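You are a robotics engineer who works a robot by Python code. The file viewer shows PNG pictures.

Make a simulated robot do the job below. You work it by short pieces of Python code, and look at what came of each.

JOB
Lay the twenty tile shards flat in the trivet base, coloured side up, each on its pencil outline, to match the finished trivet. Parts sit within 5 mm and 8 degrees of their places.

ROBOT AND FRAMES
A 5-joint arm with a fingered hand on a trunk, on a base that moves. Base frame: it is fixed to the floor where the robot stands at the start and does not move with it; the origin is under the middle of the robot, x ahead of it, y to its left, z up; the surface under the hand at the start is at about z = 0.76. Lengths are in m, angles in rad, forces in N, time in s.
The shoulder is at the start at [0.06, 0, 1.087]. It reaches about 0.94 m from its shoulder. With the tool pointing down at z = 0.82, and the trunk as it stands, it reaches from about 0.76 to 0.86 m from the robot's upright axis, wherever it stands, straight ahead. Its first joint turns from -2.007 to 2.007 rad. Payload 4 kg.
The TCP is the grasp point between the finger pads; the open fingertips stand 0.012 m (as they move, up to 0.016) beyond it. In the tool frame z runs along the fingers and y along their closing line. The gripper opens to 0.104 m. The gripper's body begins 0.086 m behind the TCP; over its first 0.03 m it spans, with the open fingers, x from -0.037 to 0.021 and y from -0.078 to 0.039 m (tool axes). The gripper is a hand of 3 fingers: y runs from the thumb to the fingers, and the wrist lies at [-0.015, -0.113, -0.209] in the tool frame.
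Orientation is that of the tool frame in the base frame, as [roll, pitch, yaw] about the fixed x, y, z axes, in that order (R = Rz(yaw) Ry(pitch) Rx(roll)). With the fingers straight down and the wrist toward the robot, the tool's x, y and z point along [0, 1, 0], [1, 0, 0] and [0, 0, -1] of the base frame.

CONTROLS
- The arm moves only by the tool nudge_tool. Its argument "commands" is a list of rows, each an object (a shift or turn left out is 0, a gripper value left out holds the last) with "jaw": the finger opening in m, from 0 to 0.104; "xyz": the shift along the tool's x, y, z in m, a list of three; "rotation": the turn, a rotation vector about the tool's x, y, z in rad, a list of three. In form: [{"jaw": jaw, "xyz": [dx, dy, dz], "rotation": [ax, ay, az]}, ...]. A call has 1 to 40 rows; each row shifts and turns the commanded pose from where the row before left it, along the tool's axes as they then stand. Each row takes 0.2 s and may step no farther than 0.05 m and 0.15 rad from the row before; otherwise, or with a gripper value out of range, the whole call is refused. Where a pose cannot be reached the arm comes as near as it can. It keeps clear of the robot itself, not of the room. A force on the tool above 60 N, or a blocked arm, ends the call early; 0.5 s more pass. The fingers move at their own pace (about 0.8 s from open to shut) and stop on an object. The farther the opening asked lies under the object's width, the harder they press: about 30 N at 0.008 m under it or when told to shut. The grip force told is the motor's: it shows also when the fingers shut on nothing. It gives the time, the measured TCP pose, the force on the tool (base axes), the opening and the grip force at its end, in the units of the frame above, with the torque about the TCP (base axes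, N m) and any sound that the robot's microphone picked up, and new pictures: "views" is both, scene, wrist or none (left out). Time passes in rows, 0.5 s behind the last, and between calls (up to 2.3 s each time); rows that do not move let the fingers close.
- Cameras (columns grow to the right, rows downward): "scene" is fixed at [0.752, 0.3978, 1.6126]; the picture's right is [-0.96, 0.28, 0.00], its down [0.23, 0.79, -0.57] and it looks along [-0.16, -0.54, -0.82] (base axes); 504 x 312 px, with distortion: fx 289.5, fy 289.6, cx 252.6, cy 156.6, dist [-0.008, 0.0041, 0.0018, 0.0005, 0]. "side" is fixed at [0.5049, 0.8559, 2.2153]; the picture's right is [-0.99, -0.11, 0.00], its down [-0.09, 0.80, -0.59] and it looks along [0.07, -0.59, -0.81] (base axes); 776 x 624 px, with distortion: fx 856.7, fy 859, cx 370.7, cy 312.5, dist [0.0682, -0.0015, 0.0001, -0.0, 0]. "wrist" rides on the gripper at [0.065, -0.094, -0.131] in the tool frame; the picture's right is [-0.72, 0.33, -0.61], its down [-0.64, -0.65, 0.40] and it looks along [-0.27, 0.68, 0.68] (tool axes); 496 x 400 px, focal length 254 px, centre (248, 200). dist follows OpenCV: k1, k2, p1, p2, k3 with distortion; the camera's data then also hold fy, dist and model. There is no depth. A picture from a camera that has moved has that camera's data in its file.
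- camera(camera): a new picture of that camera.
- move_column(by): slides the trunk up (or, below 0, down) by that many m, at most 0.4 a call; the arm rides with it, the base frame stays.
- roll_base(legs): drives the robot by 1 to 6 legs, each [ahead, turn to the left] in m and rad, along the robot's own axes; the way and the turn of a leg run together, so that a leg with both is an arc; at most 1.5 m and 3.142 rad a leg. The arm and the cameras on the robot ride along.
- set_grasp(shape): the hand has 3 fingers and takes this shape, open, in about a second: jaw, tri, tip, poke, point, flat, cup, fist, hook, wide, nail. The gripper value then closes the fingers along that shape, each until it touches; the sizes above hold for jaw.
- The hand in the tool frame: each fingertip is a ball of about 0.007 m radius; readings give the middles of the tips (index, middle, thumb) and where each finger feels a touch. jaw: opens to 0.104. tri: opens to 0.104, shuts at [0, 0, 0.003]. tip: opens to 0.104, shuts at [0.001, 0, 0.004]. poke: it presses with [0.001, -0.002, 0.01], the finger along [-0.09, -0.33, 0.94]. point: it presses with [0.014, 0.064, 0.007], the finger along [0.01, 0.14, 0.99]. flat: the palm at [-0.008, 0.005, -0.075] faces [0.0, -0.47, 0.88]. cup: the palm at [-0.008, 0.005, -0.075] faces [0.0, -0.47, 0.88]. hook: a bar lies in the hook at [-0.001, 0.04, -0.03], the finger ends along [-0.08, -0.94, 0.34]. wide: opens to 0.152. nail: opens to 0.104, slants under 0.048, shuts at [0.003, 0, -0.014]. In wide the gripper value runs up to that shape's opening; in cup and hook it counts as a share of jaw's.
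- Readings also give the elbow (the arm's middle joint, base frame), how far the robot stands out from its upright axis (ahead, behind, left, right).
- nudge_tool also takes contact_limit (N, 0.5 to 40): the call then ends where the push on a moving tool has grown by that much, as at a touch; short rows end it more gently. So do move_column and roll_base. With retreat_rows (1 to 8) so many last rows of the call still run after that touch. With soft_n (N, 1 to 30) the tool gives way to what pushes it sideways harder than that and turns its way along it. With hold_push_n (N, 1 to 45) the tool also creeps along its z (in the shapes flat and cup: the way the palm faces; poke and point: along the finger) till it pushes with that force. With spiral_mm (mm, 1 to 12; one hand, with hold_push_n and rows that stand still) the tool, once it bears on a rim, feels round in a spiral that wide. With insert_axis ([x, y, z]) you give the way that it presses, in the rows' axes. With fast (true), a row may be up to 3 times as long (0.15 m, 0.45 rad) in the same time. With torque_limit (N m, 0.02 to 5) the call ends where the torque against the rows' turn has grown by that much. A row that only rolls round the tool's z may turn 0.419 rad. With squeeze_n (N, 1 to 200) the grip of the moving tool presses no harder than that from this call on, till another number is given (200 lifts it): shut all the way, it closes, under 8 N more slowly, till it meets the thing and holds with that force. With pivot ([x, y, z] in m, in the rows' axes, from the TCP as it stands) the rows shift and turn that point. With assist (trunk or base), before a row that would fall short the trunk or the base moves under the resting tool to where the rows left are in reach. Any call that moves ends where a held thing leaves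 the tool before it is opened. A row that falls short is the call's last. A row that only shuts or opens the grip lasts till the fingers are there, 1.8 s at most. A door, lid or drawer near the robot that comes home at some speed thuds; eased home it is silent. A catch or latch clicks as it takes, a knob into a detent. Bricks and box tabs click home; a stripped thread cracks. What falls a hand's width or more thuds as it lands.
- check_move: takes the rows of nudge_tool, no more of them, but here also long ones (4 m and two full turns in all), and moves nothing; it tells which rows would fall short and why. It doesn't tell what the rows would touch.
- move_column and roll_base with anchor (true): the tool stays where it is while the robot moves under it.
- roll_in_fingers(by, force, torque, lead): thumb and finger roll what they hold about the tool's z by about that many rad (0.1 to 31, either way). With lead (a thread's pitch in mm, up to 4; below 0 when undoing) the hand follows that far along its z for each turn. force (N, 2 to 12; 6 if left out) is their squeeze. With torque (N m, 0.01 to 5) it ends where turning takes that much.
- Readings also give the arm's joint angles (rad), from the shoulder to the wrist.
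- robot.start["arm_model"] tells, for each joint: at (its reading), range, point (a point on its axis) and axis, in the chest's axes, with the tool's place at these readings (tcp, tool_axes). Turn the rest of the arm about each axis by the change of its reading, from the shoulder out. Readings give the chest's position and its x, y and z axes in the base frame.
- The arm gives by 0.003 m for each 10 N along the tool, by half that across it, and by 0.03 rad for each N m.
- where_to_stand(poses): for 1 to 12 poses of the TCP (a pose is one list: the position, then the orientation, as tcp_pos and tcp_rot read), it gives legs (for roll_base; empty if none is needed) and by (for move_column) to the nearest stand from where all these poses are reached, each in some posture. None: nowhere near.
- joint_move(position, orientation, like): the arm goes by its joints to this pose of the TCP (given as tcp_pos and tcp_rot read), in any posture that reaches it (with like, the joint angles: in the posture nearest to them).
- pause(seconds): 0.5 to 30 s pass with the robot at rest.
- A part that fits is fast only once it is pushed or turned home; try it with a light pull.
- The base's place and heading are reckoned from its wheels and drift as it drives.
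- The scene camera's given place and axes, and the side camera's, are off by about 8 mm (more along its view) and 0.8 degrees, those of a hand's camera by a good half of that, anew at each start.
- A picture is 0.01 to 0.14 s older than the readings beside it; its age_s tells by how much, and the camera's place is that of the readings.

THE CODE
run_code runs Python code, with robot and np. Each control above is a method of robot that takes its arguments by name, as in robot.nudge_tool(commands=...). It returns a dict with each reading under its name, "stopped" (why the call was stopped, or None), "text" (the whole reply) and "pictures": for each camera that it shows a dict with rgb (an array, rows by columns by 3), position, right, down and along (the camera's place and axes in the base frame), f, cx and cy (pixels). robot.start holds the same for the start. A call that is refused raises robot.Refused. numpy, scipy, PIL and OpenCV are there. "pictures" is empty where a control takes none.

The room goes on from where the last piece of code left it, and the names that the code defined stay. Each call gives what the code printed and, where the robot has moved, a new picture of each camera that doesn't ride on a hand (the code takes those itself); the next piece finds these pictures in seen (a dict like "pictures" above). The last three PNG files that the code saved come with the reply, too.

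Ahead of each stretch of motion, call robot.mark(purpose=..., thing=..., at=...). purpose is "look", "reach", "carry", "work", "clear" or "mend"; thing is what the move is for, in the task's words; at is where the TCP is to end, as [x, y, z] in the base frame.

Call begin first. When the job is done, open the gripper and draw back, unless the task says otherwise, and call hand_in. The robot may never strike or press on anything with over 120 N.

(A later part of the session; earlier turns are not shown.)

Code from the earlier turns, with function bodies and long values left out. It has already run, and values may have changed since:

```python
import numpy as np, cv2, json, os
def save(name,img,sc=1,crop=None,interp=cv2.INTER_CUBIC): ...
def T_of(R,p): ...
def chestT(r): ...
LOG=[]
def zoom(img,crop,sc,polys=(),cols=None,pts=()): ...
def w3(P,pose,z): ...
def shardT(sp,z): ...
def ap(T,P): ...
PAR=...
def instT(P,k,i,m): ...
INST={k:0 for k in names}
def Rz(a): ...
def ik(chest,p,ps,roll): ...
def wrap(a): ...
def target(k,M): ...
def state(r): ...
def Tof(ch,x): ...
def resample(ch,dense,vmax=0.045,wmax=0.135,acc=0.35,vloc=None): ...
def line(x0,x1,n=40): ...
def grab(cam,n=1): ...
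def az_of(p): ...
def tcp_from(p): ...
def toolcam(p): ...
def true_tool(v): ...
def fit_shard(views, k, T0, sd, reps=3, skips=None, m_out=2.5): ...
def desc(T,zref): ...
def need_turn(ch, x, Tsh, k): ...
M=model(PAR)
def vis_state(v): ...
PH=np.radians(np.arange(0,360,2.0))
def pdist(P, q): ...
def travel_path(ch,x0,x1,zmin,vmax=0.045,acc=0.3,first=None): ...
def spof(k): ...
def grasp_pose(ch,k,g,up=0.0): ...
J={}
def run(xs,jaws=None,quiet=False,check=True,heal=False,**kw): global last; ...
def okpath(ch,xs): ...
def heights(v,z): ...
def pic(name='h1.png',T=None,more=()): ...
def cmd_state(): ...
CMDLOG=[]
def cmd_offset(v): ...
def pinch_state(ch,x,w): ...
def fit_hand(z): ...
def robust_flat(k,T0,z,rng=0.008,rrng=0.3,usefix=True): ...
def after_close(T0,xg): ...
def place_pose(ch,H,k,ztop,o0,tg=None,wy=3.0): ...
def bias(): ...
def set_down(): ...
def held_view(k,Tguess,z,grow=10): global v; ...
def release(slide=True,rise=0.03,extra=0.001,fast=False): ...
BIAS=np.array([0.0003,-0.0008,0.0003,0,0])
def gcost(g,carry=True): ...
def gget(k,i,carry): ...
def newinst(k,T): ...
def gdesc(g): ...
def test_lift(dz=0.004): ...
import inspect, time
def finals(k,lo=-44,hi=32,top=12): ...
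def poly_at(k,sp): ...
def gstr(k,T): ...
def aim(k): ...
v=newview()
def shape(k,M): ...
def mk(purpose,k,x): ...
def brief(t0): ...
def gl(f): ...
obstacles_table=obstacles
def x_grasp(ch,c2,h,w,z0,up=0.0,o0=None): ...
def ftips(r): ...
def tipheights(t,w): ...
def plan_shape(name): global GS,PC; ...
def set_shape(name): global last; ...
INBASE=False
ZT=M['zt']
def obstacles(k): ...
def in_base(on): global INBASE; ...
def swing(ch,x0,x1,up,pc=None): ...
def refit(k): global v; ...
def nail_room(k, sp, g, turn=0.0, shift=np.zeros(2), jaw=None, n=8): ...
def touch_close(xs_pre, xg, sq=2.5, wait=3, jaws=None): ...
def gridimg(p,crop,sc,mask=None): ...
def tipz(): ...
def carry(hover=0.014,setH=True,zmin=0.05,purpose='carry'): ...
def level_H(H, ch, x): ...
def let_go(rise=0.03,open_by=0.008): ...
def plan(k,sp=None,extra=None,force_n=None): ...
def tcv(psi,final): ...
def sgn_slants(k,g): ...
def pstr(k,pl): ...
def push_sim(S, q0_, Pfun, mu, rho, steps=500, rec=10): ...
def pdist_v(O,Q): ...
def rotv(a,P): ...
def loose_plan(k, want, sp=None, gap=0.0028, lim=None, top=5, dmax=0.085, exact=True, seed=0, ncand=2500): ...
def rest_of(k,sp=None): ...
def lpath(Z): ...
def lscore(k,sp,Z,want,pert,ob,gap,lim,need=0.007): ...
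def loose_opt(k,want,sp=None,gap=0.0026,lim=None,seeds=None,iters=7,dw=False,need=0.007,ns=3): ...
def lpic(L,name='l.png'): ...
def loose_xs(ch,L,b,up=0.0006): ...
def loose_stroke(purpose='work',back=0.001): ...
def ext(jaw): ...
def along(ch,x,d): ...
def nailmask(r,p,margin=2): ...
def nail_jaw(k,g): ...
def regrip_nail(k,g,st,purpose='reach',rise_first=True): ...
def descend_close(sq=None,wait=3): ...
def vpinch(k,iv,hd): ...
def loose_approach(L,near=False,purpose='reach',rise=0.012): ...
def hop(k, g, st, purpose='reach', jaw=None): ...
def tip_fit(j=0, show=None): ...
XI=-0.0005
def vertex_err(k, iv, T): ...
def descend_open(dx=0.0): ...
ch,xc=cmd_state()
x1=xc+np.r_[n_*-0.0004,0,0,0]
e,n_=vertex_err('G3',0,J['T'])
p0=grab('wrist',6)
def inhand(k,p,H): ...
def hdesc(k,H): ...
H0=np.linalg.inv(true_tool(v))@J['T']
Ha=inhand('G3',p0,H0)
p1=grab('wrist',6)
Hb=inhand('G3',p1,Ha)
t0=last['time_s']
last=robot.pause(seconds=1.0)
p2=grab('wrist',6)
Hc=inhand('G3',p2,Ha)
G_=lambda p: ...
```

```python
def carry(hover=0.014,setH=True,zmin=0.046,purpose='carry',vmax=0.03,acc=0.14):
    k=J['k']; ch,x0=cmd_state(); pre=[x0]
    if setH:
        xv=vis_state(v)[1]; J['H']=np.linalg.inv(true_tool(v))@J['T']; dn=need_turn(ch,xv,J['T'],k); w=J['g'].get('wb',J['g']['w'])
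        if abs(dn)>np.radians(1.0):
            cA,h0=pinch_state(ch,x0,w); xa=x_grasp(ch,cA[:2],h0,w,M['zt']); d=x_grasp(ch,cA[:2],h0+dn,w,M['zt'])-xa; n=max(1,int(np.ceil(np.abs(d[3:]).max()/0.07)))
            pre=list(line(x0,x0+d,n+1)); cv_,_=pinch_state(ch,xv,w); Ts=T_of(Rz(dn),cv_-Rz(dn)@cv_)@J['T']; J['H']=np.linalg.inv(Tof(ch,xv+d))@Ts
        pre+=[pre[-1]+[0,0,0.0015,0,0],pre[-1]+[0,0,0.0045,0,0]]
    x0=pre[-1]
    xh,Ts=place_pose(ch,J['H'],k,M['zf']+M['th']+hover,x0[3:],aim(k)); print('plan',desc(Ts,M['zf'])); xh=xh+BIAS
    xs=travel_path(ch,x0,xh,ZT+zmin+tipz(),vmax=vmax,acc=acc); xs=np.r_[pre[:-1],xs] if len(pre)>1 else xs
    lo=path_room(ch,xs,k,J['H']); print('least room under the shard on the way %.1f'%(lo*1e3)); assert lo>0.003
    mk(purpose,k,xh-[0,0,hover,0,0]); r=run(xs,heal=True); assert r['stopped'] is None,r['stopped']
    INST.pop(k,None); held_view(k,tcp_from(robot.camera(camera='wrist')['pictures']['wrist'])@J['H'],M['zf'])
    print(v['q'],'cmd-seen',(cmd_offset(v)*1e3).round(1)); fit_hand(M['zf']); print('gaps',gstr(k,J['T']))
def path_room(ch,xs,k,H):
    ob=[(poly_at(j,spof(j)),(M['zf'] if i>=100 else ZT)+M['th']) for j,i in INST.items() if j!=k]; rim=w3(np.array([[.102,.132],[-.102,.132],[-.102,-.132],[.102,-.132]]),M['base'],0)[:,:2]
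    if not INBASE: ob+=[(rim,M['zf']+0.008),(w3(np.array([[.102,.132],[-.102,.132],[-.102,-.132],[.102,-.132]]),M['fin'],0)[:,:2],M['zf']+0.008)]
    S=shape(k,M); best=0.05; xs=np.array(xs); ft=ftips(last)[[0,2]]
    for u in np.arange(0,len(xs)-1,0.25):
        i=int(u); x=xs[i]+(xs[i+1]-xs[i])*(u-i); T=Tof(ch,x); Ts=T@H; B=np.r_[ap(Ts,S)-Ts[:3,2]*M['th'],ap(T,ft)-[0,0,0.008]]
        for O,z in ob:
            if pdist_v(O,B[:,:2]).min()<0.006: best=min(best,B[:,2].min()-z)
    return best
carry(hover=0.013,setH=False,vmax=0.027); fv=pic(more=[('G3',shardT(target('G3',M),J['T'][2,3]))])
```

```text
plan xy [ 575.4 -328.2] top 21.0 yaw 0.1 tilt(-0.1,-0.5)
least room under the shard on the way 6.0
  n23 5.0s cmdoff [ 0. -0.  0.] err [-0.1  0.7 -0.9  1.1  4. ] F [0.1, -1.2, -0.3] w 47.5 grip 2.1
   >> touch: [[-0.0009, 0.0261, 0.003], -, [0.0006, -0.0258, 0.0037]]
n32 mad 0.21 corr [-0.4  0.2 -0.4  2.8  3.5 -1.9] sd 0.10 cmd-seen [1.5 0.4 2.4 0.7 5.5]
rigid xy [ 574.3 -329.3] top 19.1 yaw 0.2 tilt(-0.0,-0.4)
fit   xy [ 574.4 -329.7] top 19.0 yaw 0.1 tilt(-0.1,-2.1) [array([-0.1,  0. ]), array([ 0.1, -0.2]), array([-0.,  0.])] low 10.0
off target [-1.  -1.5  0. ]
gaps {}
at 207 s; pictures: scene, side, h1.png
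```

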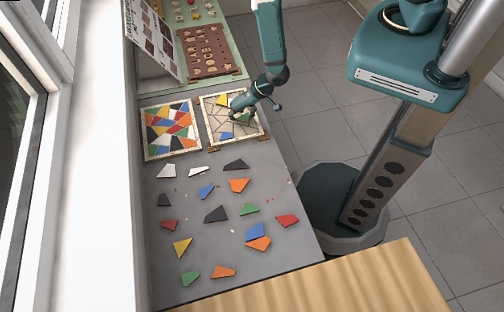

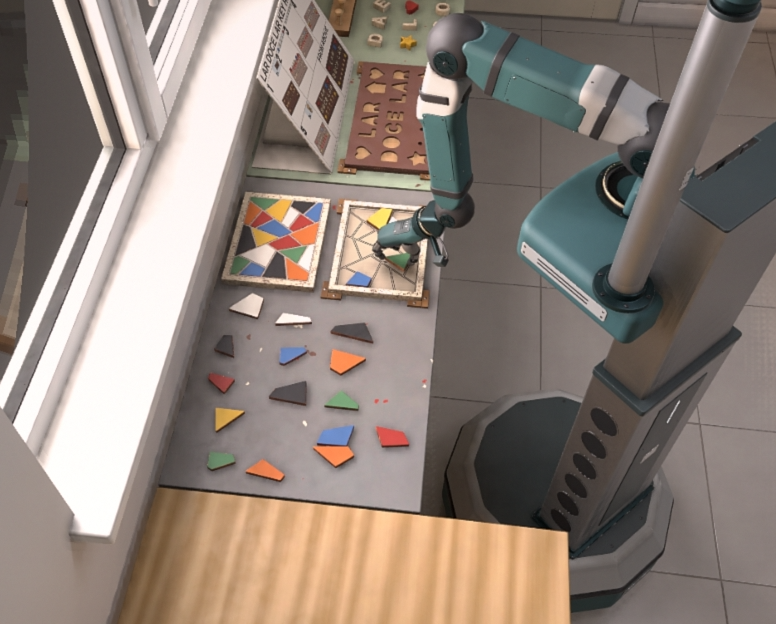

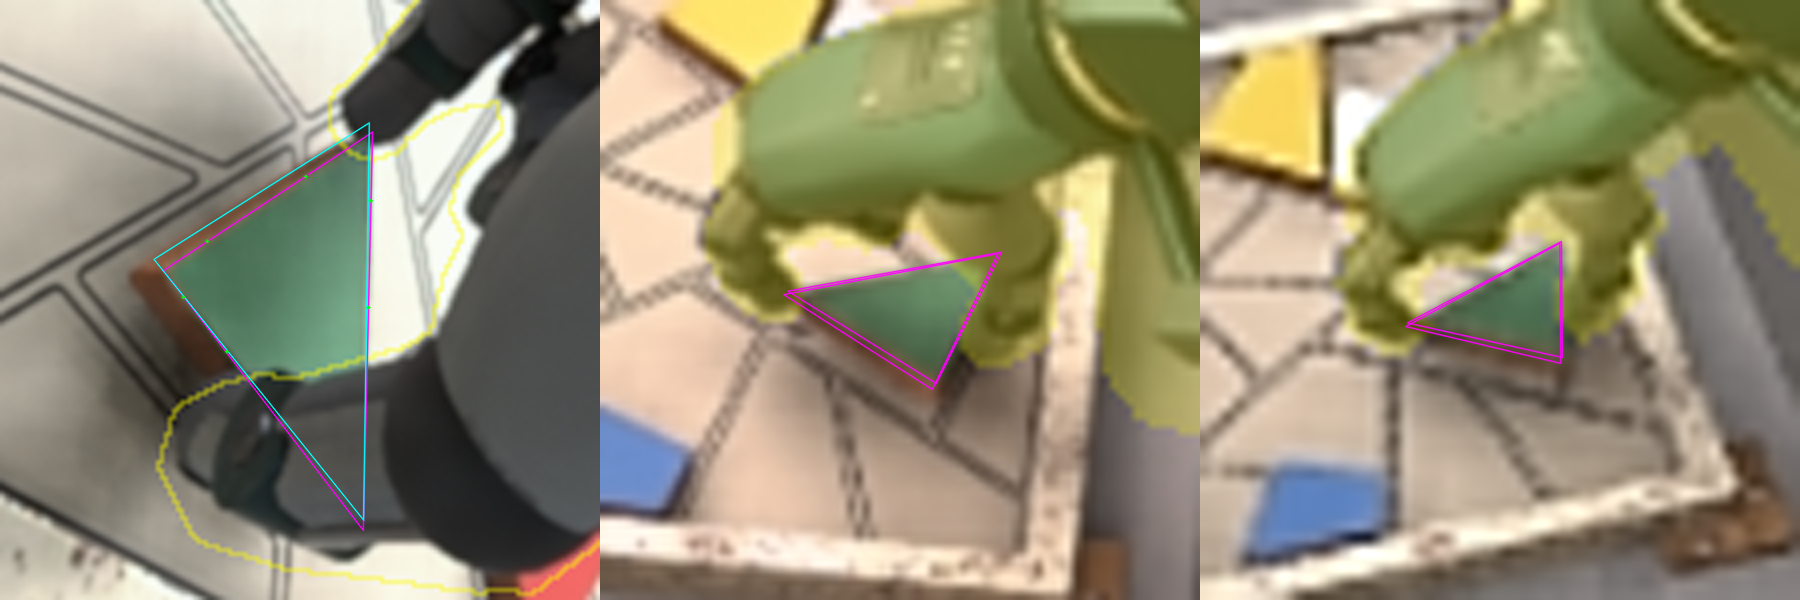

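```python
print(np.array([d for _,_,d in CMDLOG[-14:]]).round(4)[:,:3]*1e3)
set_down(); fv=pic(more=[('G3',shardT(target('G3',M),M['zf']+M['th']))])
```

```text
[[ 1.  -0.6  0.9]
 [ 1.4 -0.1  0.9]
 [-0.3 -1.5  1. ]
 [ 0.5  1.1  1.6]
 [-0.1 -0.6  1.1]
 [-0.6  1.1  1.5]
 [-0.5  0.6  1.5]
 [ 0.2  0.9  1.7]
 [-0.8  1.8  1.5]
 [ 0.3  0.3  1.8]
 [-0.7  0.7  1.2]
 [-0.   0.3  1.6]
 [ 0.6  1.1  1.4]
 [ 1.5  0.4  2.4]]
plan xy [ 575.4 -328.2] top 8.0 yaw 0.1 tilt(-0.0,-0.1) move [  0.2   1.6 -11.4  -2.9   2.8]
  n6 1.8s cmdoff [-0.  0. -0.] err [-0.1  0.5  1.1 -1.7  1.5] F [-0.8, -0.6, 0.7] w 47.5 grip 2.0
   >> touch: [[-0.0008, 0.026, 0.0053], -, [0.0007, -0.0268, 0.0056]]
   >> stopped in row 6: the force on the tool changed by as much as was asked; the commanded pose now lies on the row's line, as far along as the tool got
n28 mad 0.28 corr [-0.8  1.5  0.7  3.3  3.4 -0.5] sd 0.10 cmd-plan [ 0.1  0.1 -0.5 -0.1  0.3] cmd-seen [0.7 0.8 1.7 5.9 5.8] balls [7.4 7.1]
free xy [ 576.6 -329.5] top 6.4 yaw 0.2 tilt(-0.3,0.9)
flat xy [ 575.6 -328.2] top 8.0 yaw 0.2 tilt(0.0,-0.0) [array([-0.1,  0. ]), array([ 0.1, -0.2]), array([-0.1, -0. ])] off target [0.2 0.  0.1]
at 209 s; pictures: scene, side, h1.png
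```

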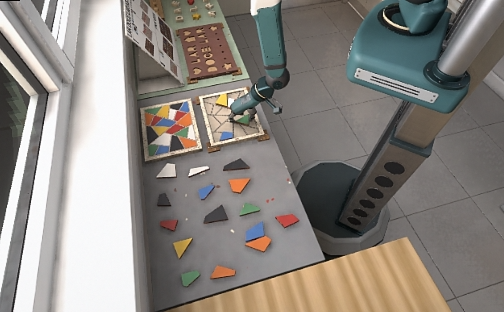

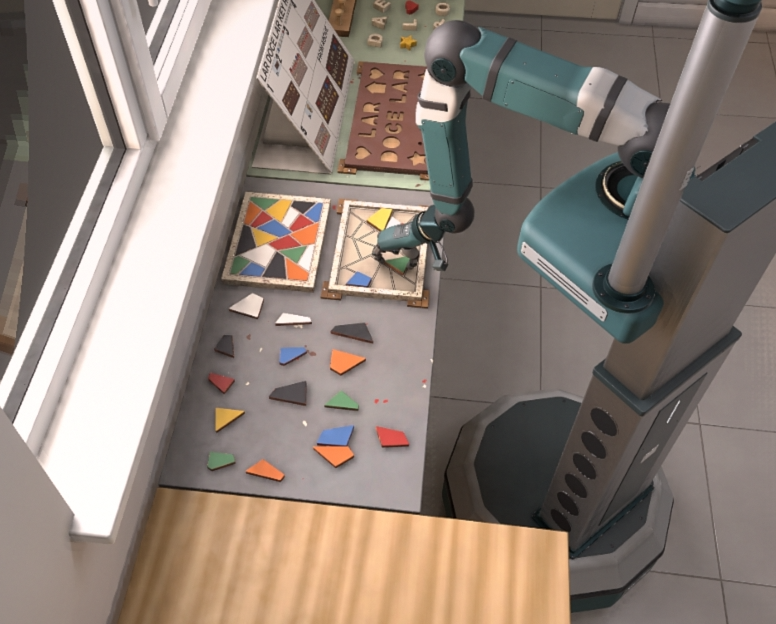

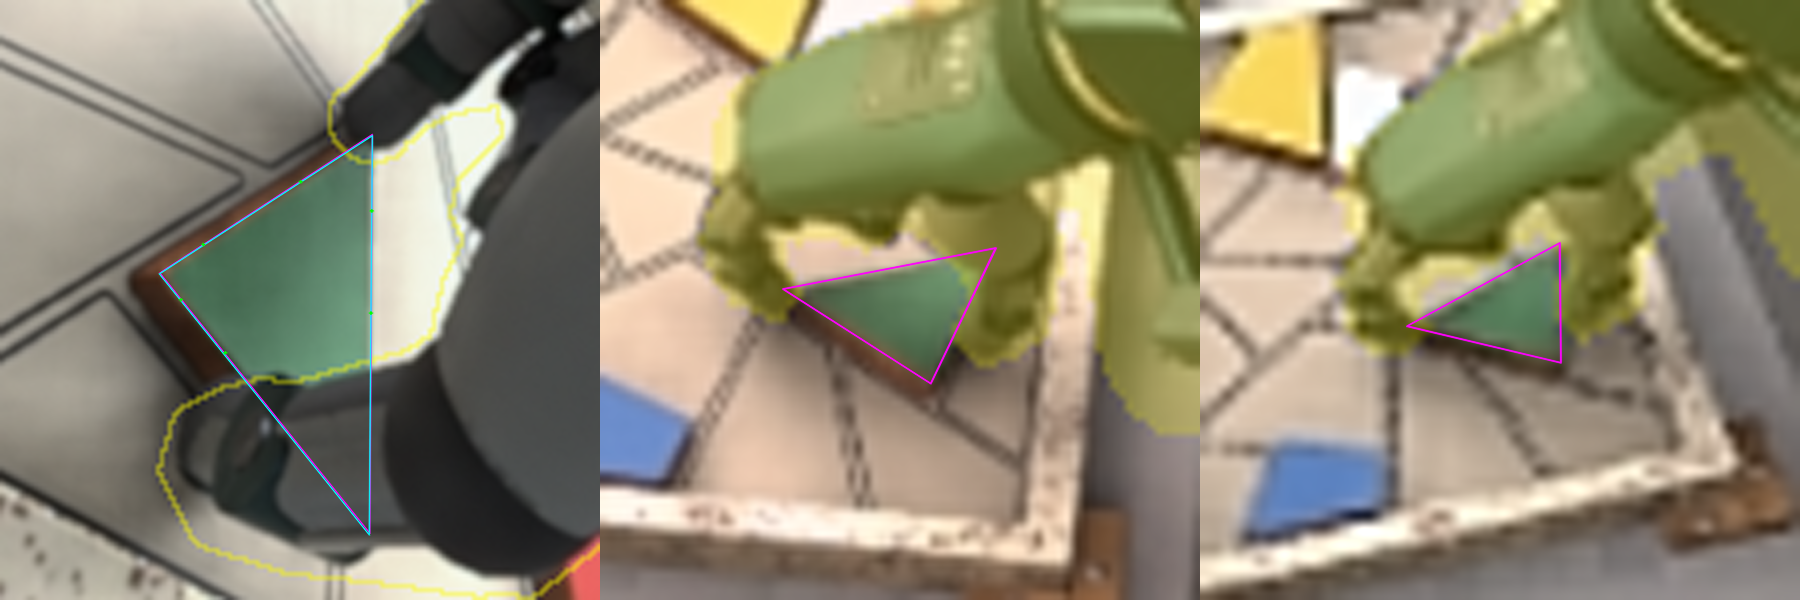

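```python
BIAS=np.r_[0.0003,0.0004,0.0014,BIAS[3:]]
release(slide=False,extra=0.002)
```

```text
n6 2.1s cmdoff [-0.  0. -0.] err [ 0.2 -0.3  1.  -2.  -0.4] F [0.1, 0.4, 0.2] w 54.2 grip 0.0
n45 mad 0.22 corr [-0.2  1.5  0.5  1.8  1.6 -1.1] sd 0.10
PLACED G3 off [ 0.4  0.2 -0. ] [array([-0.1, -0. ]), array([ 0. , -0.1]), array([-0.1, -0. ])]
at 211 s; pictures: scene, side, p.png
```

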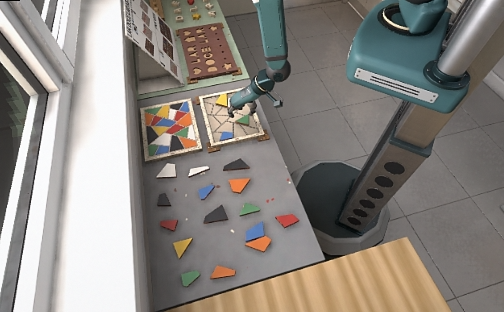

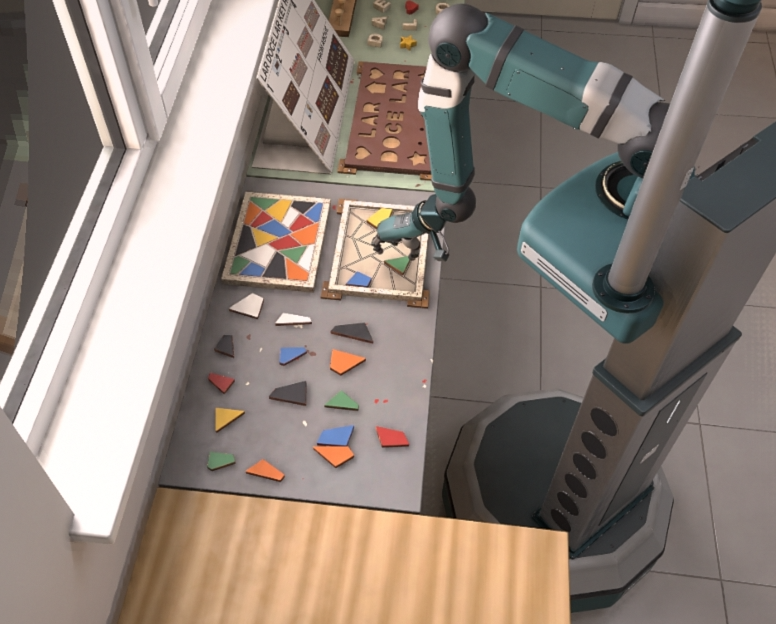

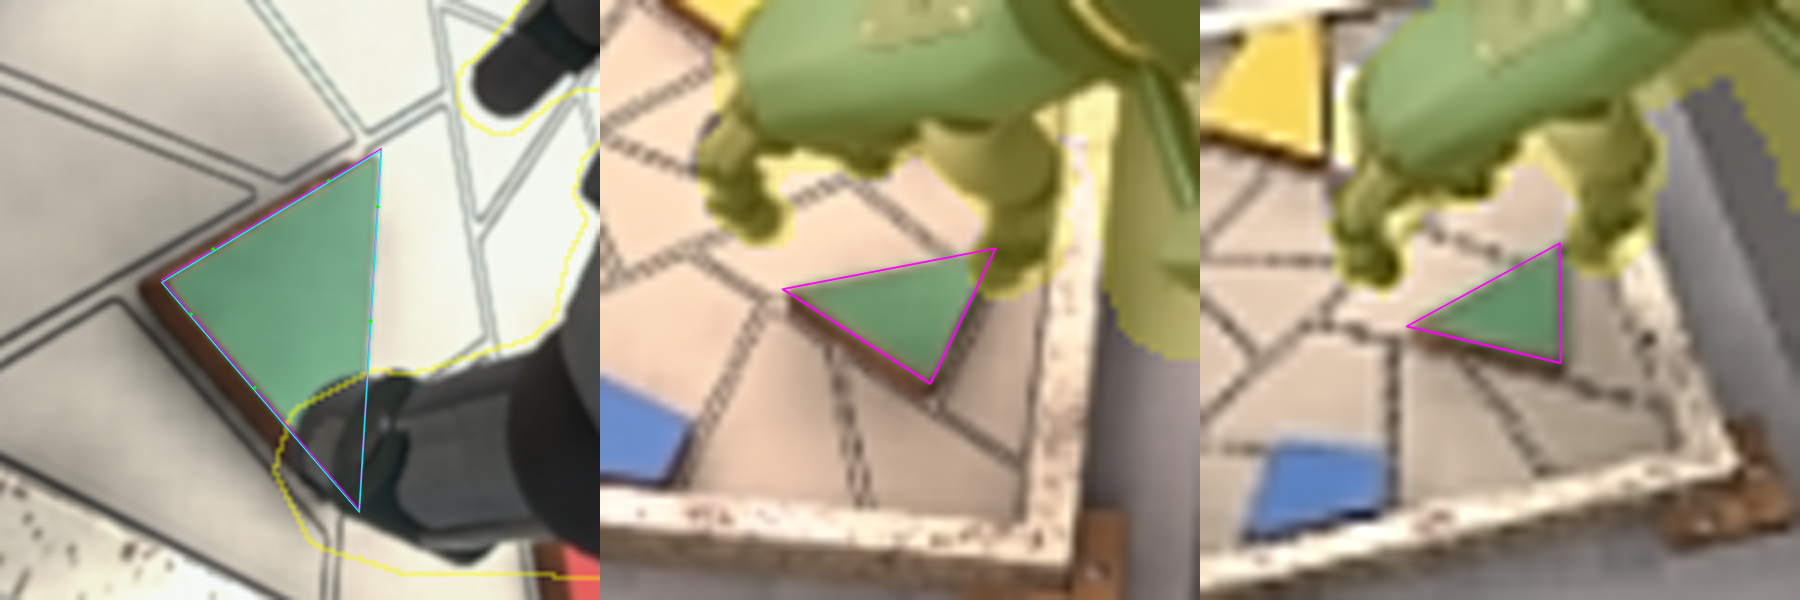

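```python
print(rest_of('Y1'),(shape('Y1',M)*1e3).round(1)); finals('Y1',hi=40)
t_=time.time(); LY1=loose_opt('Y1',80,ns=3,iters=6,need=0.009); lpic(LY1,'l1.png'); r2=rest_of('Y1',LY1['end']); print('then',r2)
LY2=loose_opt('Y1',r2,sp=LY1['end'],ns=2,iters=5,need=0.009); lpic(LY2,'l2.png'); print(time.time()-t_)
```

```text
155.91514654680662 [[  6.4  27.3]
 [-34.9  -3.1]
 [ 29.2 -25.9]]
  i337 psi -25 slant [-8. -1.] w 57 off -2.5 corner 0.0 V rob 17 [['K1', 'R1', 'O1'], ['W1', 'R3']]
  i338 psi -23 slant [-11.  -3.] w 57 off -0.9 corner 0.0 V rob 19 [['K1', 'R1', 'O1'], ['W1', 'R3']]
  i339 psi -21 slant [-13.   1.] w 58 off 0.4 corner 0.0 V rob 17 [['K1', 'R1', 'O1'], ['W1', 'R3']]
  i340 psi -19 slant [-15.  -1.] w 58 off 2.0 corner 0.0 V rob 17 [['K1', 'R1', 'O1'], ['W1', 'R3']]
  i341 psi -17 slant [-17.   3.] w 59 off 3.2 corner 0.0 V rob 19 [['K1', 'R1', 'O1'], ['R3']]
  i180 psi 21 slant [25. -9.] w 54 off -3.9 corner 0.0 V rob 26 [['K1'], ['B2', 'R3']]
  i181 psi 23 slant [23. -7.] w 54 off -2.7 corner 0.0 V rob 24 [['K1'], ['B2', 'R3']]
  i182 psi 25 slant [21. -5.] w 53 off -1.5 corner 0.0 V rob 22 [['K1'], ['B2', 'R3']]
  i183 psi 27 slant [19. -3.] w 52 off -0.3 corner 0.0 V rob 20 [['K1'], ['B2', 'R3']]
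  i184 psi 29 slant [17. -1.] w 52 off 0.9 corner 0.0 V rob 18 [['K1'], ['B2', 'R3']]
  i185 psi 31 slant [15.  1.] w 51 off 2.1 corner 0.0 V rob 18 [['K1'], ['B2', 'R3']]
  i186 psi 33 slant [12. -2.] w 51 off 3.6 corner 0.0 V rob 18 [['K1'], ['B2', 'R3']]
  sc 18.5 psi0 -42 hand turn 88 w 38 -> got 88 (81..92) shift [18. 17.] room 17.4 corner 3.7
  sc 20.0 psi0 -41 hand turn 87 w 40 -> got 87 (80..91) shift [18. 12.] room 15.3 corner 2.4
  sc 20.3 psi0 -49 hand turn 89 w 36 -> got 87 (79..94) shift [20. 12.] room 13.8 corner 5.0
BEST sc 7.8 psi -44>34 w 38+0 push [4. 0.] -> got 80 sd 1.1 (77..82) shift [27. 15.] room 16.2 corner 2.7 gap 3.0
then 75.97382503397061
  sc 22.3 psi0 -40 hand turn 83 w 39 -> got 88 (80..93) shift [-10. -36.] room 7.9 corner 4.1
  sc 24.0 psi0 -40 hand turn 85 w 37 -> got 88 (79..94) shift [-15. -33.] room 12.5 corner 3.4
BEST sc 8.2 psi -42>33 w 38+0 push [ 0. -2.] -> got 76 sd 1.0 (74..78) shift [-32. -38.] room 18.2 corner 3.6 gap 3.4
78.53732061386108
at 211 s; pictures: l1.png, l2.png
```

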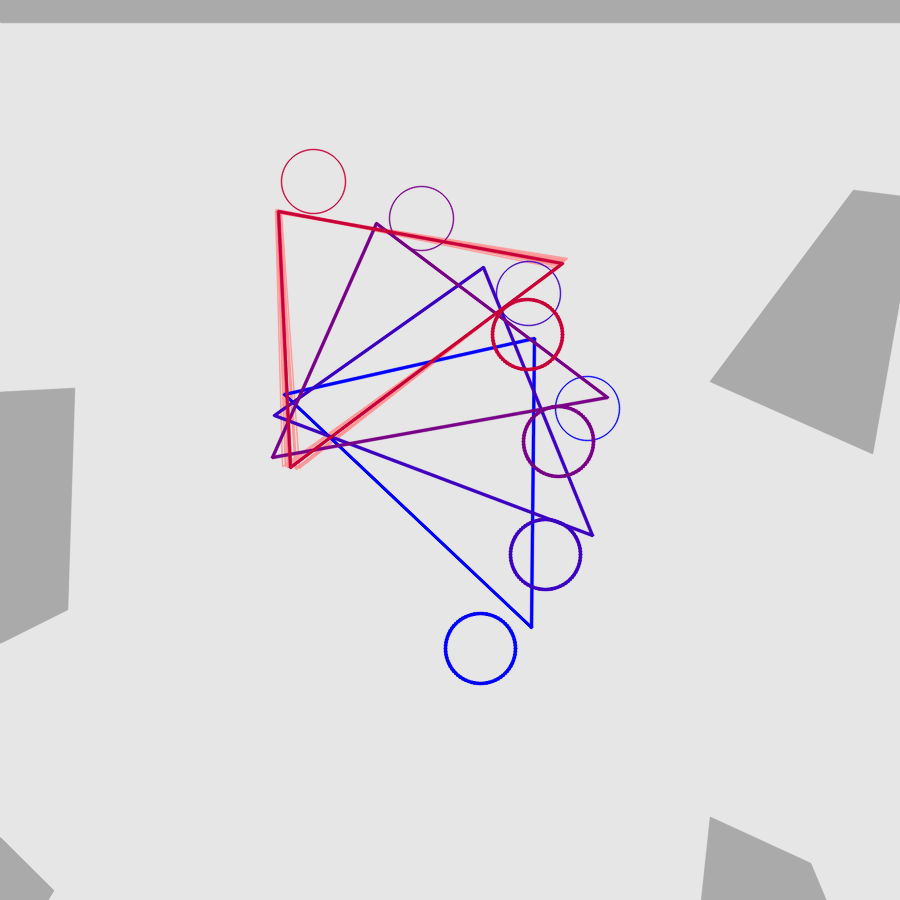

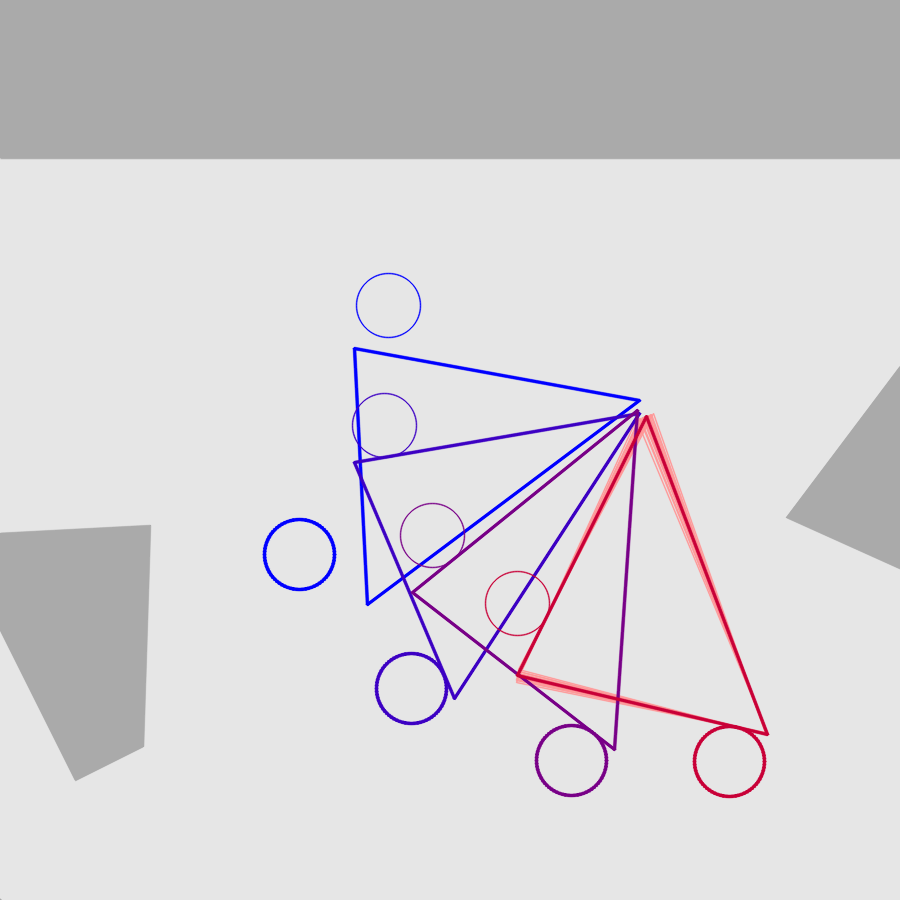

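```python
_obt=obstacles_table; WALL=0.93
def obstacles_table(k):
    ob=_obt(k); ob[-2]=np.array([[1.1,0.5],[WALL,0.5],[WALL,-0.6],[1.1,-0.6]]); return ob
t_=time.time(); LY1=loose_opt('Y1',78,ns=4,iters=6,need=0.009); lpic(LY1,'l1.png'); r2=rest_of('Y1',LY1['end']); print('then',r2)
LY2=loose_opt('Y1',r2,sp=LY1['end'],ns=2,iters=5,need=0.009); lpic(LY2,'l2.png'); print(time.time()-t_)
def elbow_min(chz,xs):
    ch=state(last)[0].copy(); ch[2,3]=chz; return min((ik(ch,x[:3],x[3],x[4])[0][2] if ik(ch,x[:3],x[3],x[4])[2] else -1) for x in xs)
ch=state(last)[0]
for L in (LY1,LY2): xs=loose_xs(ch,L,BIAS); print([round(elbow_min(z,xs),2) for z in (1.297,1.25,1.22,1.2,1.17,1.14)])
for k in ('R1','K2','G1','W1'):
    xs=[x_grasp(ch,spof(k)[:2],az_of(spof(k))+np.radians(p),0.04,ZT) for p in (-46,0,44)]; print(k,[round(elbow_min(z,xs),2) for z in (1.297,1.25,1.22,1.2,1.17,1.14)])
```

```text
sc 19.0 psi0 -42 hand turn 86 w 38 -> got 86 (77..89) shift [15. 21.] room 8.4 corner 3.9
  sc 20.0 psi0 -45 hand turn 87 w 36 -> got 87 (79..91) shift [16. 24.] room 7.9 corner 6.2
  sc 20.0 psi0 -45 hand turn 87 w 36 -> got 87 (78..91) shift [16. 23.] room 7.9 corner 6.1
  sc 20.2 psi0 -47 hand turn 87 w 37 -> got 87 (78..90) shift [15. 24.] room 7.9 corner 4.6
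BEST sc 10.1 psi -46>30 w 38+0 push [-0.  2.] -> got 79 sd 2.8 (73..85) shift [12. 34.] room 8.9 corner 2.6 gap 3.8
then 77.12510921716559
  sc 27.7 psi0 -43 hand turn 86 w 39 -> got 89 (80..95) shift [-18. -32.] room 6.7 corner 3.8
  sc 28.9 psi0 -41 hand turn 85 w 39 -> got 87 (78..94) shift [-14. -32.] room 6.7 corner 2.3
BEST sc 16.0 psi -41>30 w 40+0 push [10. -4.] -> got 78 sd 1.2 (75..81) shift [-19. -39.] room 6.8 corner 3.2 gap 2.7
94.77650952339172
[-1, -1, np.float64(0.57), np.float64(0.66), np.float64(0.77), np.float64(0.84)]
[-1, np.float64(0.68), np.float64(0.81), np.float64(0.87), np.float64(0.95), np.float64(1.02)]
R1 [-1, np.float64(0.66), np.float64(0.79), np.float64(0.86), np.float64(0.94), np.float64(1.0)]
K2 [np.float64(0.5), np.float64(0.78), np.float64(0.89), np.float64(0.94), np.float64(1.02), np.float64(1.07)]
G1 [-1, -1, np.float64(0.46), np.float64(0.59), np.float64(0.71), np.float64(0.79)]
W1 [np.float64(0.85), np.float64(1.02), np.float64(1.1), np.float64(1.15), np.float64(1.21), np.float64(1.26)]
at 211 s; pictures: l1.png, l2.png
```

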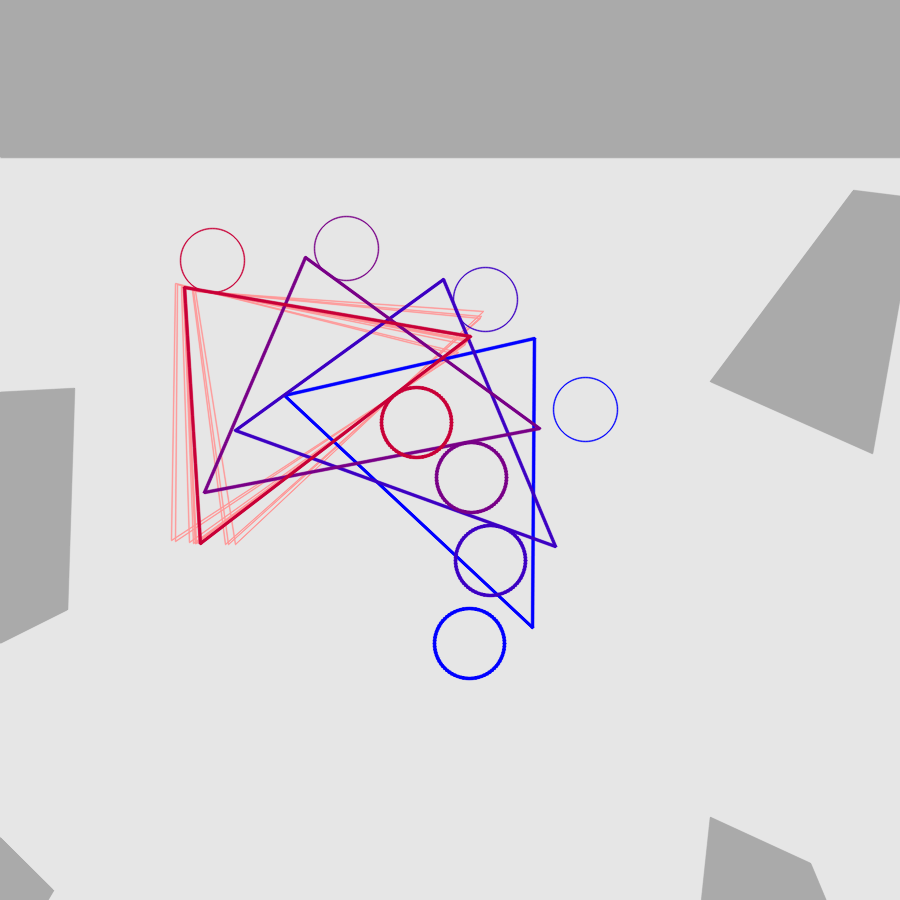

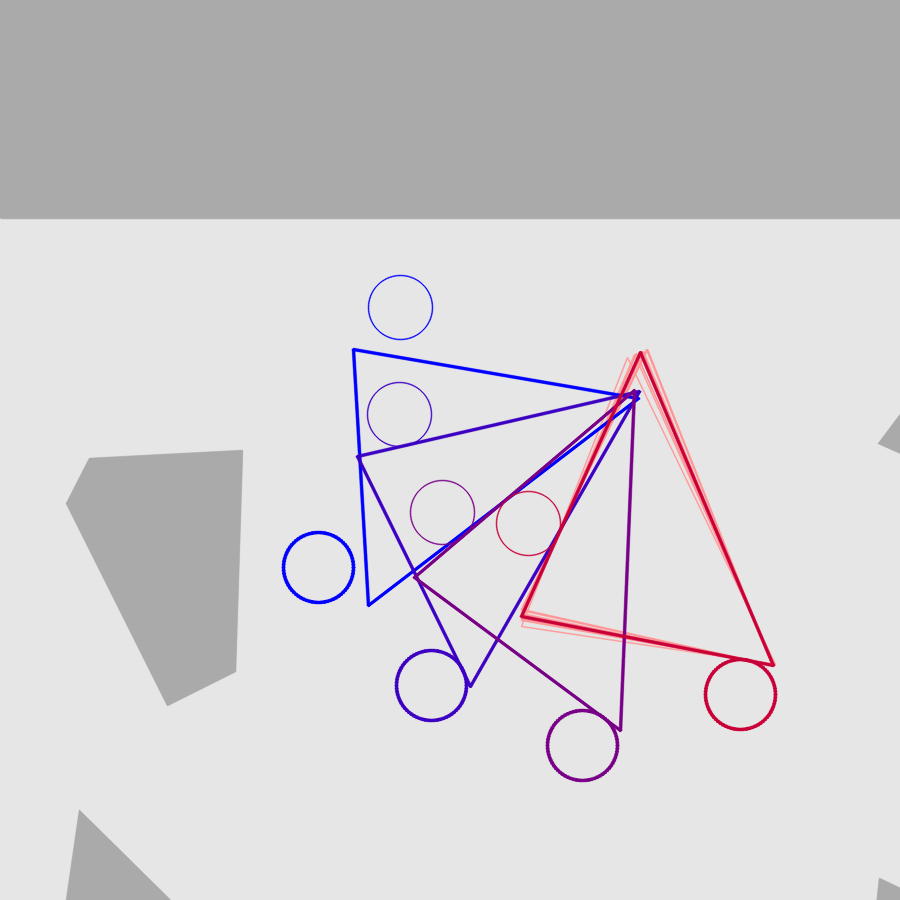

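```python
print(rest_of('G1'),(shape('G1',M)*1e3).round(1)); finals('G1')
LL=loose_opt('G1',rest_of('G1'),ns=4,iters=6,need=0.009); lpic(LL)
i,g,ps=min(((i,gget('G1',i,True),0) for i in range(360) if abs(np.degrees(wrap(PH[i%180]+target('G1',M)[2]-az_of(target('G1',M))))+3)<1.1),key=lambda t:gcost(t[1])); print(i,gdesc(g),'nail room after',nail_room('G1',LL['end'],g))
```

```text
-78.11279668587372 [[ 13.1  24.9]
 [ -2.1  24.9]
 [-23.1 -13.9]
 [  5.  -26.2]
 [ 13.1 -20.2]]
  i153 psi -43 slant [29.  4.] w 38 off 1.4 corner 1.7 rob 29 [['K1', 'rim'], ['B1']]
  i333 psi -43 slant [29.  4.] w 39 off 0.9 corner 1.2 rob 30 [['K1', 'rim'], ['B1']]
  i154 psi -41 slant [27.  2.] w 38 off 2.4 corner 1.7 rob 27 [['K1', 'rim'], ['B1']]
  i334 psi -41 slant [27.  2.] w 38 off 1.9 corner 1.2 rob 27 [['K1', 'rim'], ['B1']]
  i155 psi -39 slant [24. -1.] w 37 off 3.5 corner 1.7 rob 24 [['K1', 'rim'], ['B1']]
  i335 psi -39 slant [24. -1.] w 37 off 3.0 corner 1.2 rob 25 [['K1', 'rim'], ['B1']]
  i168 psi -13 slant [-1. 28.] w 28 off -0.1 corner 13.4 rob 28 [['rim'], ['B1']]
  i169 psi -11 slant [-3. 25.] w 28 off -0.1 corner 14.1 rob 25 [['rim'], ['B1']]
  i170 psi -9 slant [-6. 22.] w 27 off -0.0 corner 14.9 rob 22 [['rim'], ['B1']]
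  i171 psi -7 slant [-9. 20.] w 27 off -0.0 corner 15.6 rob 20 [['rim'], ['B1']]
  i172 psi -5 slant [-12.  17.] w 27 off -0.0 corner 16.3 rob 17 [['rim'], ['B1']]
  i173 psi -3 slant [-15.  14.] w 27 off -0.0 corner 17.0 rob 15 [['rim'], ['B1']]
  i174 psi -1 slant [-17.  11.] w 27 off -0.0 corner 17.7 rob 17 [['rim'], ['B1']]
  i175 psi 1 slant [-20.   8.] w 27 off -0.0 corner 18.2 rob 20 [['rim'], ['B1']]
  i176 psi 3 slant [-23.   5.] w 28 off -0.1 corner 17.5 rob 23 [['rim'], ['B1']]
  i177 psi 5 slant [-26.   3.] w 28 off -0.1 corner 16.7 rob 26 [['rim'], ['B1']]
  i178 psi 7 slant [-29.  -0.] w 28 off -0.1 corner 15.9 rob 29 [['rim'], ['B1']]
  sc 16.6 psi0 42 hand turn -89 w 38 -> got -78 (-83..-73) shift [17. -4.] room 15.5 corner 0.0
  sc 17.5 psi0 42 hand turn -89 w 38 -> got -79 (-83..-74) shift [20.  4.] room 12.7 corner 0.0
  sc 17.9 psi0 44 hand turn -90 w 37 -> got -78 (-83..-72) shift [16. -0.] room 16.5 corner 0.0
  sc 18.1 psi0 42 hand turn -89 w 38 -> got -80 (-84..-74) shift [16. -1.] room 16.6 corner 0.0
BEST sc 10.4 psi 41>-40 w 38+0 push [-1. -0.] -> got -78 sd 0.7 (-79..-76) shift [13.  1.] room 18.9 corner 0.0 gap 3.3
173 slant [-15.  14.] w 27 off -0.0 corner 17.0 nail room after 0.01897194801953162
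at 211 s; pictures: l.png
```

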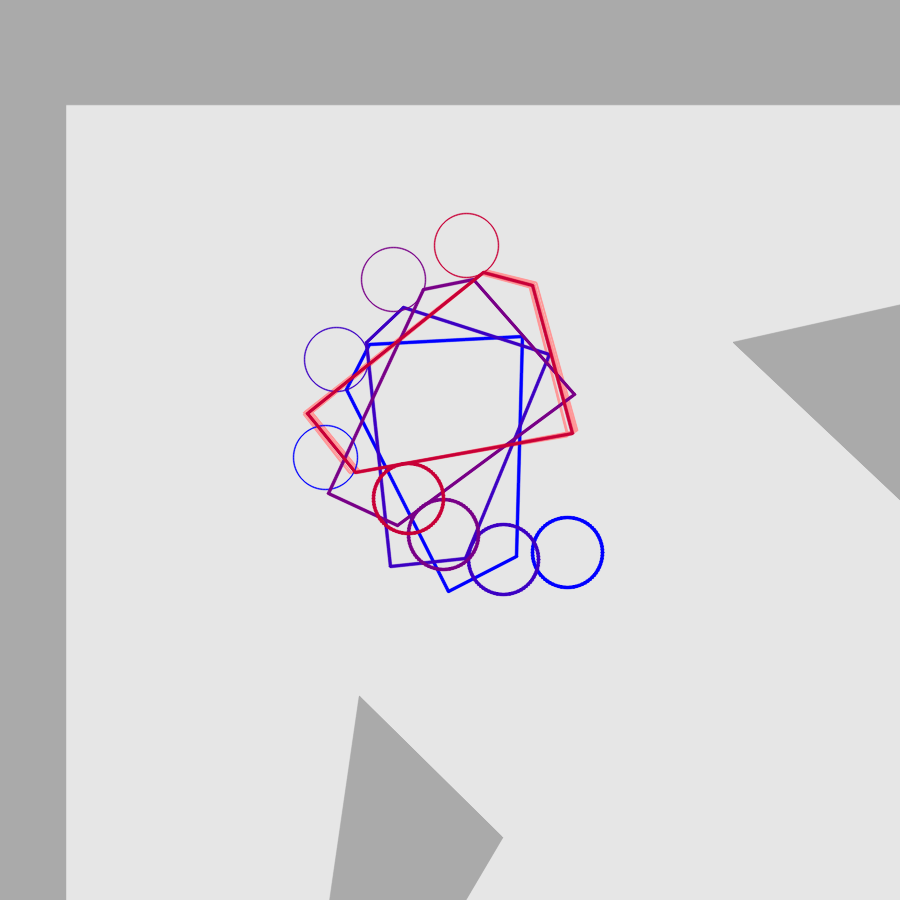

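```python
def column(by):
    global last
    t0=last['time_s']; last=robot.move_column(by=float(by)); LOG.append(([np.zeros(5)],last)); print('  column %.1fs'%(last['time_s']-t0),last['chest_position'] if 'chest_position' in last else chestT(last)[:3,3],last['tcp_pos'],last['stopped'])
ch,x0=cmd_state(); DZ=ch[2,3]-1.185; ch2=ch.copy(); ch2[2,3]-=DZ; d2=loose_xs(ch2,LL,BIAS); print(elbow_min(1.185,d2)); xg=d2[0]; x1=xg+[0,0,0.022+DZ,0,0]
u=np.linspace(0,1,60)[:,None]; w_=np.clip((u-0.05)/0.9,0,1); w_=w_*w_*(3-2*w_); dense=np.hstack([x0[:2]+(x1-x0)[:2]*u**1.15,x0[2]+(x1-x0)[2]*np.sin(u*np.pi/2),x0[3:]+(x1-x0)[3:]*w_]); xs=resample(ch,dense,vmax=0.045,acc=0.3); print(len(xs),okpath(ch,xs))
mk('reach','G1',xg); jaw=LL['z'][3]-0.0145; run(xs,[None,jaw]+[None]*(len(xs)-2),heal=True,squeeze_n=200); column(-DZ)
J.clear(); J.update(k='G1',L=LL); refit('G1'); print(((cmd_state()[1]-xg)*1e3).round(1)); fv=pic()
```

```text
0.5726458708734978
16 True
  n15 3.5s cmdoff [-0.  0. -0.] err [-0.  -0.3  0.1  5.4  1.7] F [0.0, 0.7, 0.5] w 36.0 grip 0.0
  column 1.9s [ 0.1389 -0.1387  1.186 ] [0.8489, 0.1699, 0.796] None
n6 mad 0.12 corr [ 0.   1.7 -0.8  0.4 -2.8  5.2] sd 0.35 cmd-seen [-0.6  2.5  0.2 -6.1 -0.2] shard moved [ 0.1 -0.1 -0.2] [array([-0. , -0.1]), array([0.1, 0. ]), array([0.1, 0. ]), array([-0.2, -0.1]), array([0.1, 0.1])]
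[ 0.2 -0.  21.8  0.4  0.2]
at 216 s; pictures: scene, side, h1.png
```

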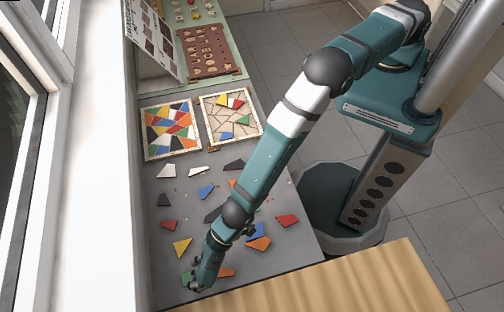

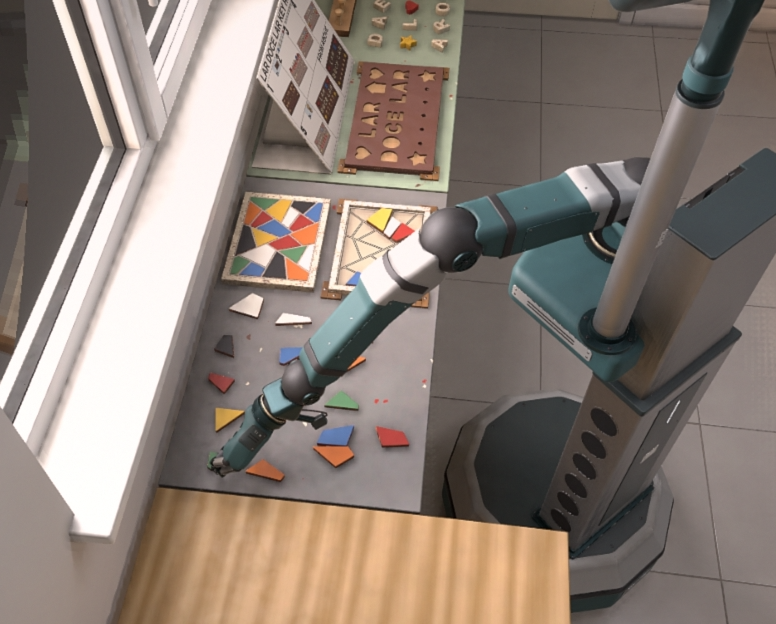

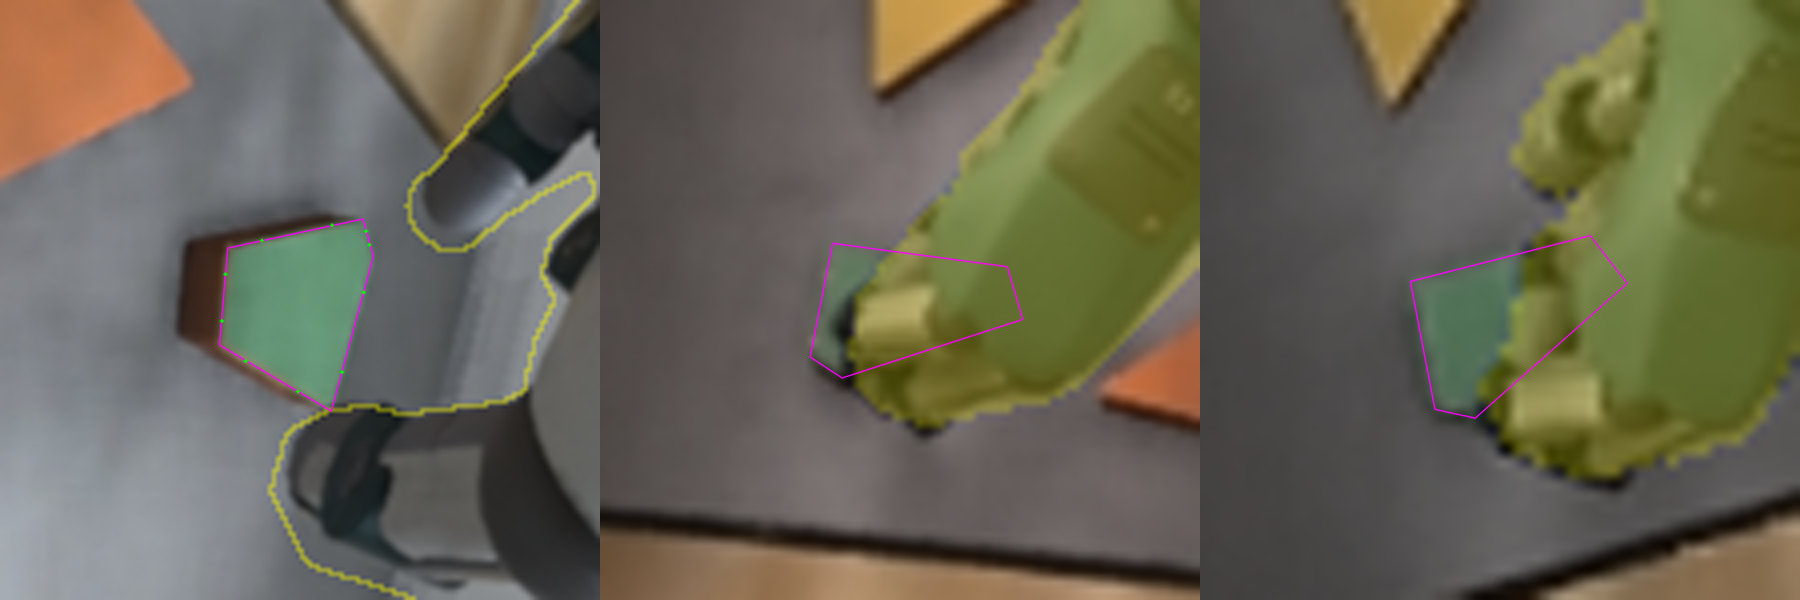

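```python
def loose_stroke(purpose='work'):
    L=J['L']; k=L['k']; L['d']=spof(k)[:2]-L['sp'][:2]; ch,x0=cmd_state(); dense=loose_xs(ch,L,bias()); xg=dense[0]; hz=x0[2]-xg[2]
    xs=np.r_[[x0,np.r_[xg[:2],xg[2]+min(hz-0.004,0.013),xg[3:]]]+([xg+[0,0,0.006,0,0]] if hz>0.016 else [])+[xg+[0,0,0.002,0,0]],resample(ch,dense,vmax=0.010,wmax=0.125,acc=0.4)]; mk(purpose,k,xs[-1]); run(xs,heal=True)
    Tg=shardT(L['end']+np.r_[L['d'],0],M['zt']+M['th']); held_view(k,Tg,M['zt'],14); print(v['q'],'balls',heights(v,M['zt']),'cmd-seen',(cmd_offset(v)*1e3).round(1))
    T,sd,ms,fv=robust_flat(k,Tg,M['zt'],0.012,0.4); print('expect',desc(Tg,M['zt'])); print('found ',desc(T,M['zt']),[e['res'].round(1) for e in ms]); J['T']=T; J['ms']=ms; newinst(k,T); print('rest %.1f'%rest_of(k))
loose_stroke(); fv=pic(more=[('G1',shardT(LL['end'],M['zt']+M['th']))])
```

```text
n21 4.7s cmdoff [-1.  0. -0.] err [-0.4 -0.5 -0.1 -1.7  0.4] F [-0.8, -0.2, 0.6] w 36.1 grip 0.1
n3 mad 0.03 corr [-0.3  0.1  1.2  0.1 -0.6 -0.2] sd 0.62 balls [8.  9.4] cmd-seen [ 0.  -0.8  1.3  1.9  0.2]
expect xy [873.8 168.7] top 8.0 yaw 38.7 tilt(0.0,0.0)
found  xy [874.5 167.4] top 8.0 yaw 41.7 tilt(0.0,-0.0) [array([ 0. , -0.1]), array([-0.9, -0.1]), array([ 0.1, -0. ])]
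rest -3.7
at 221 s; pictures: scene, side, h1.png
```

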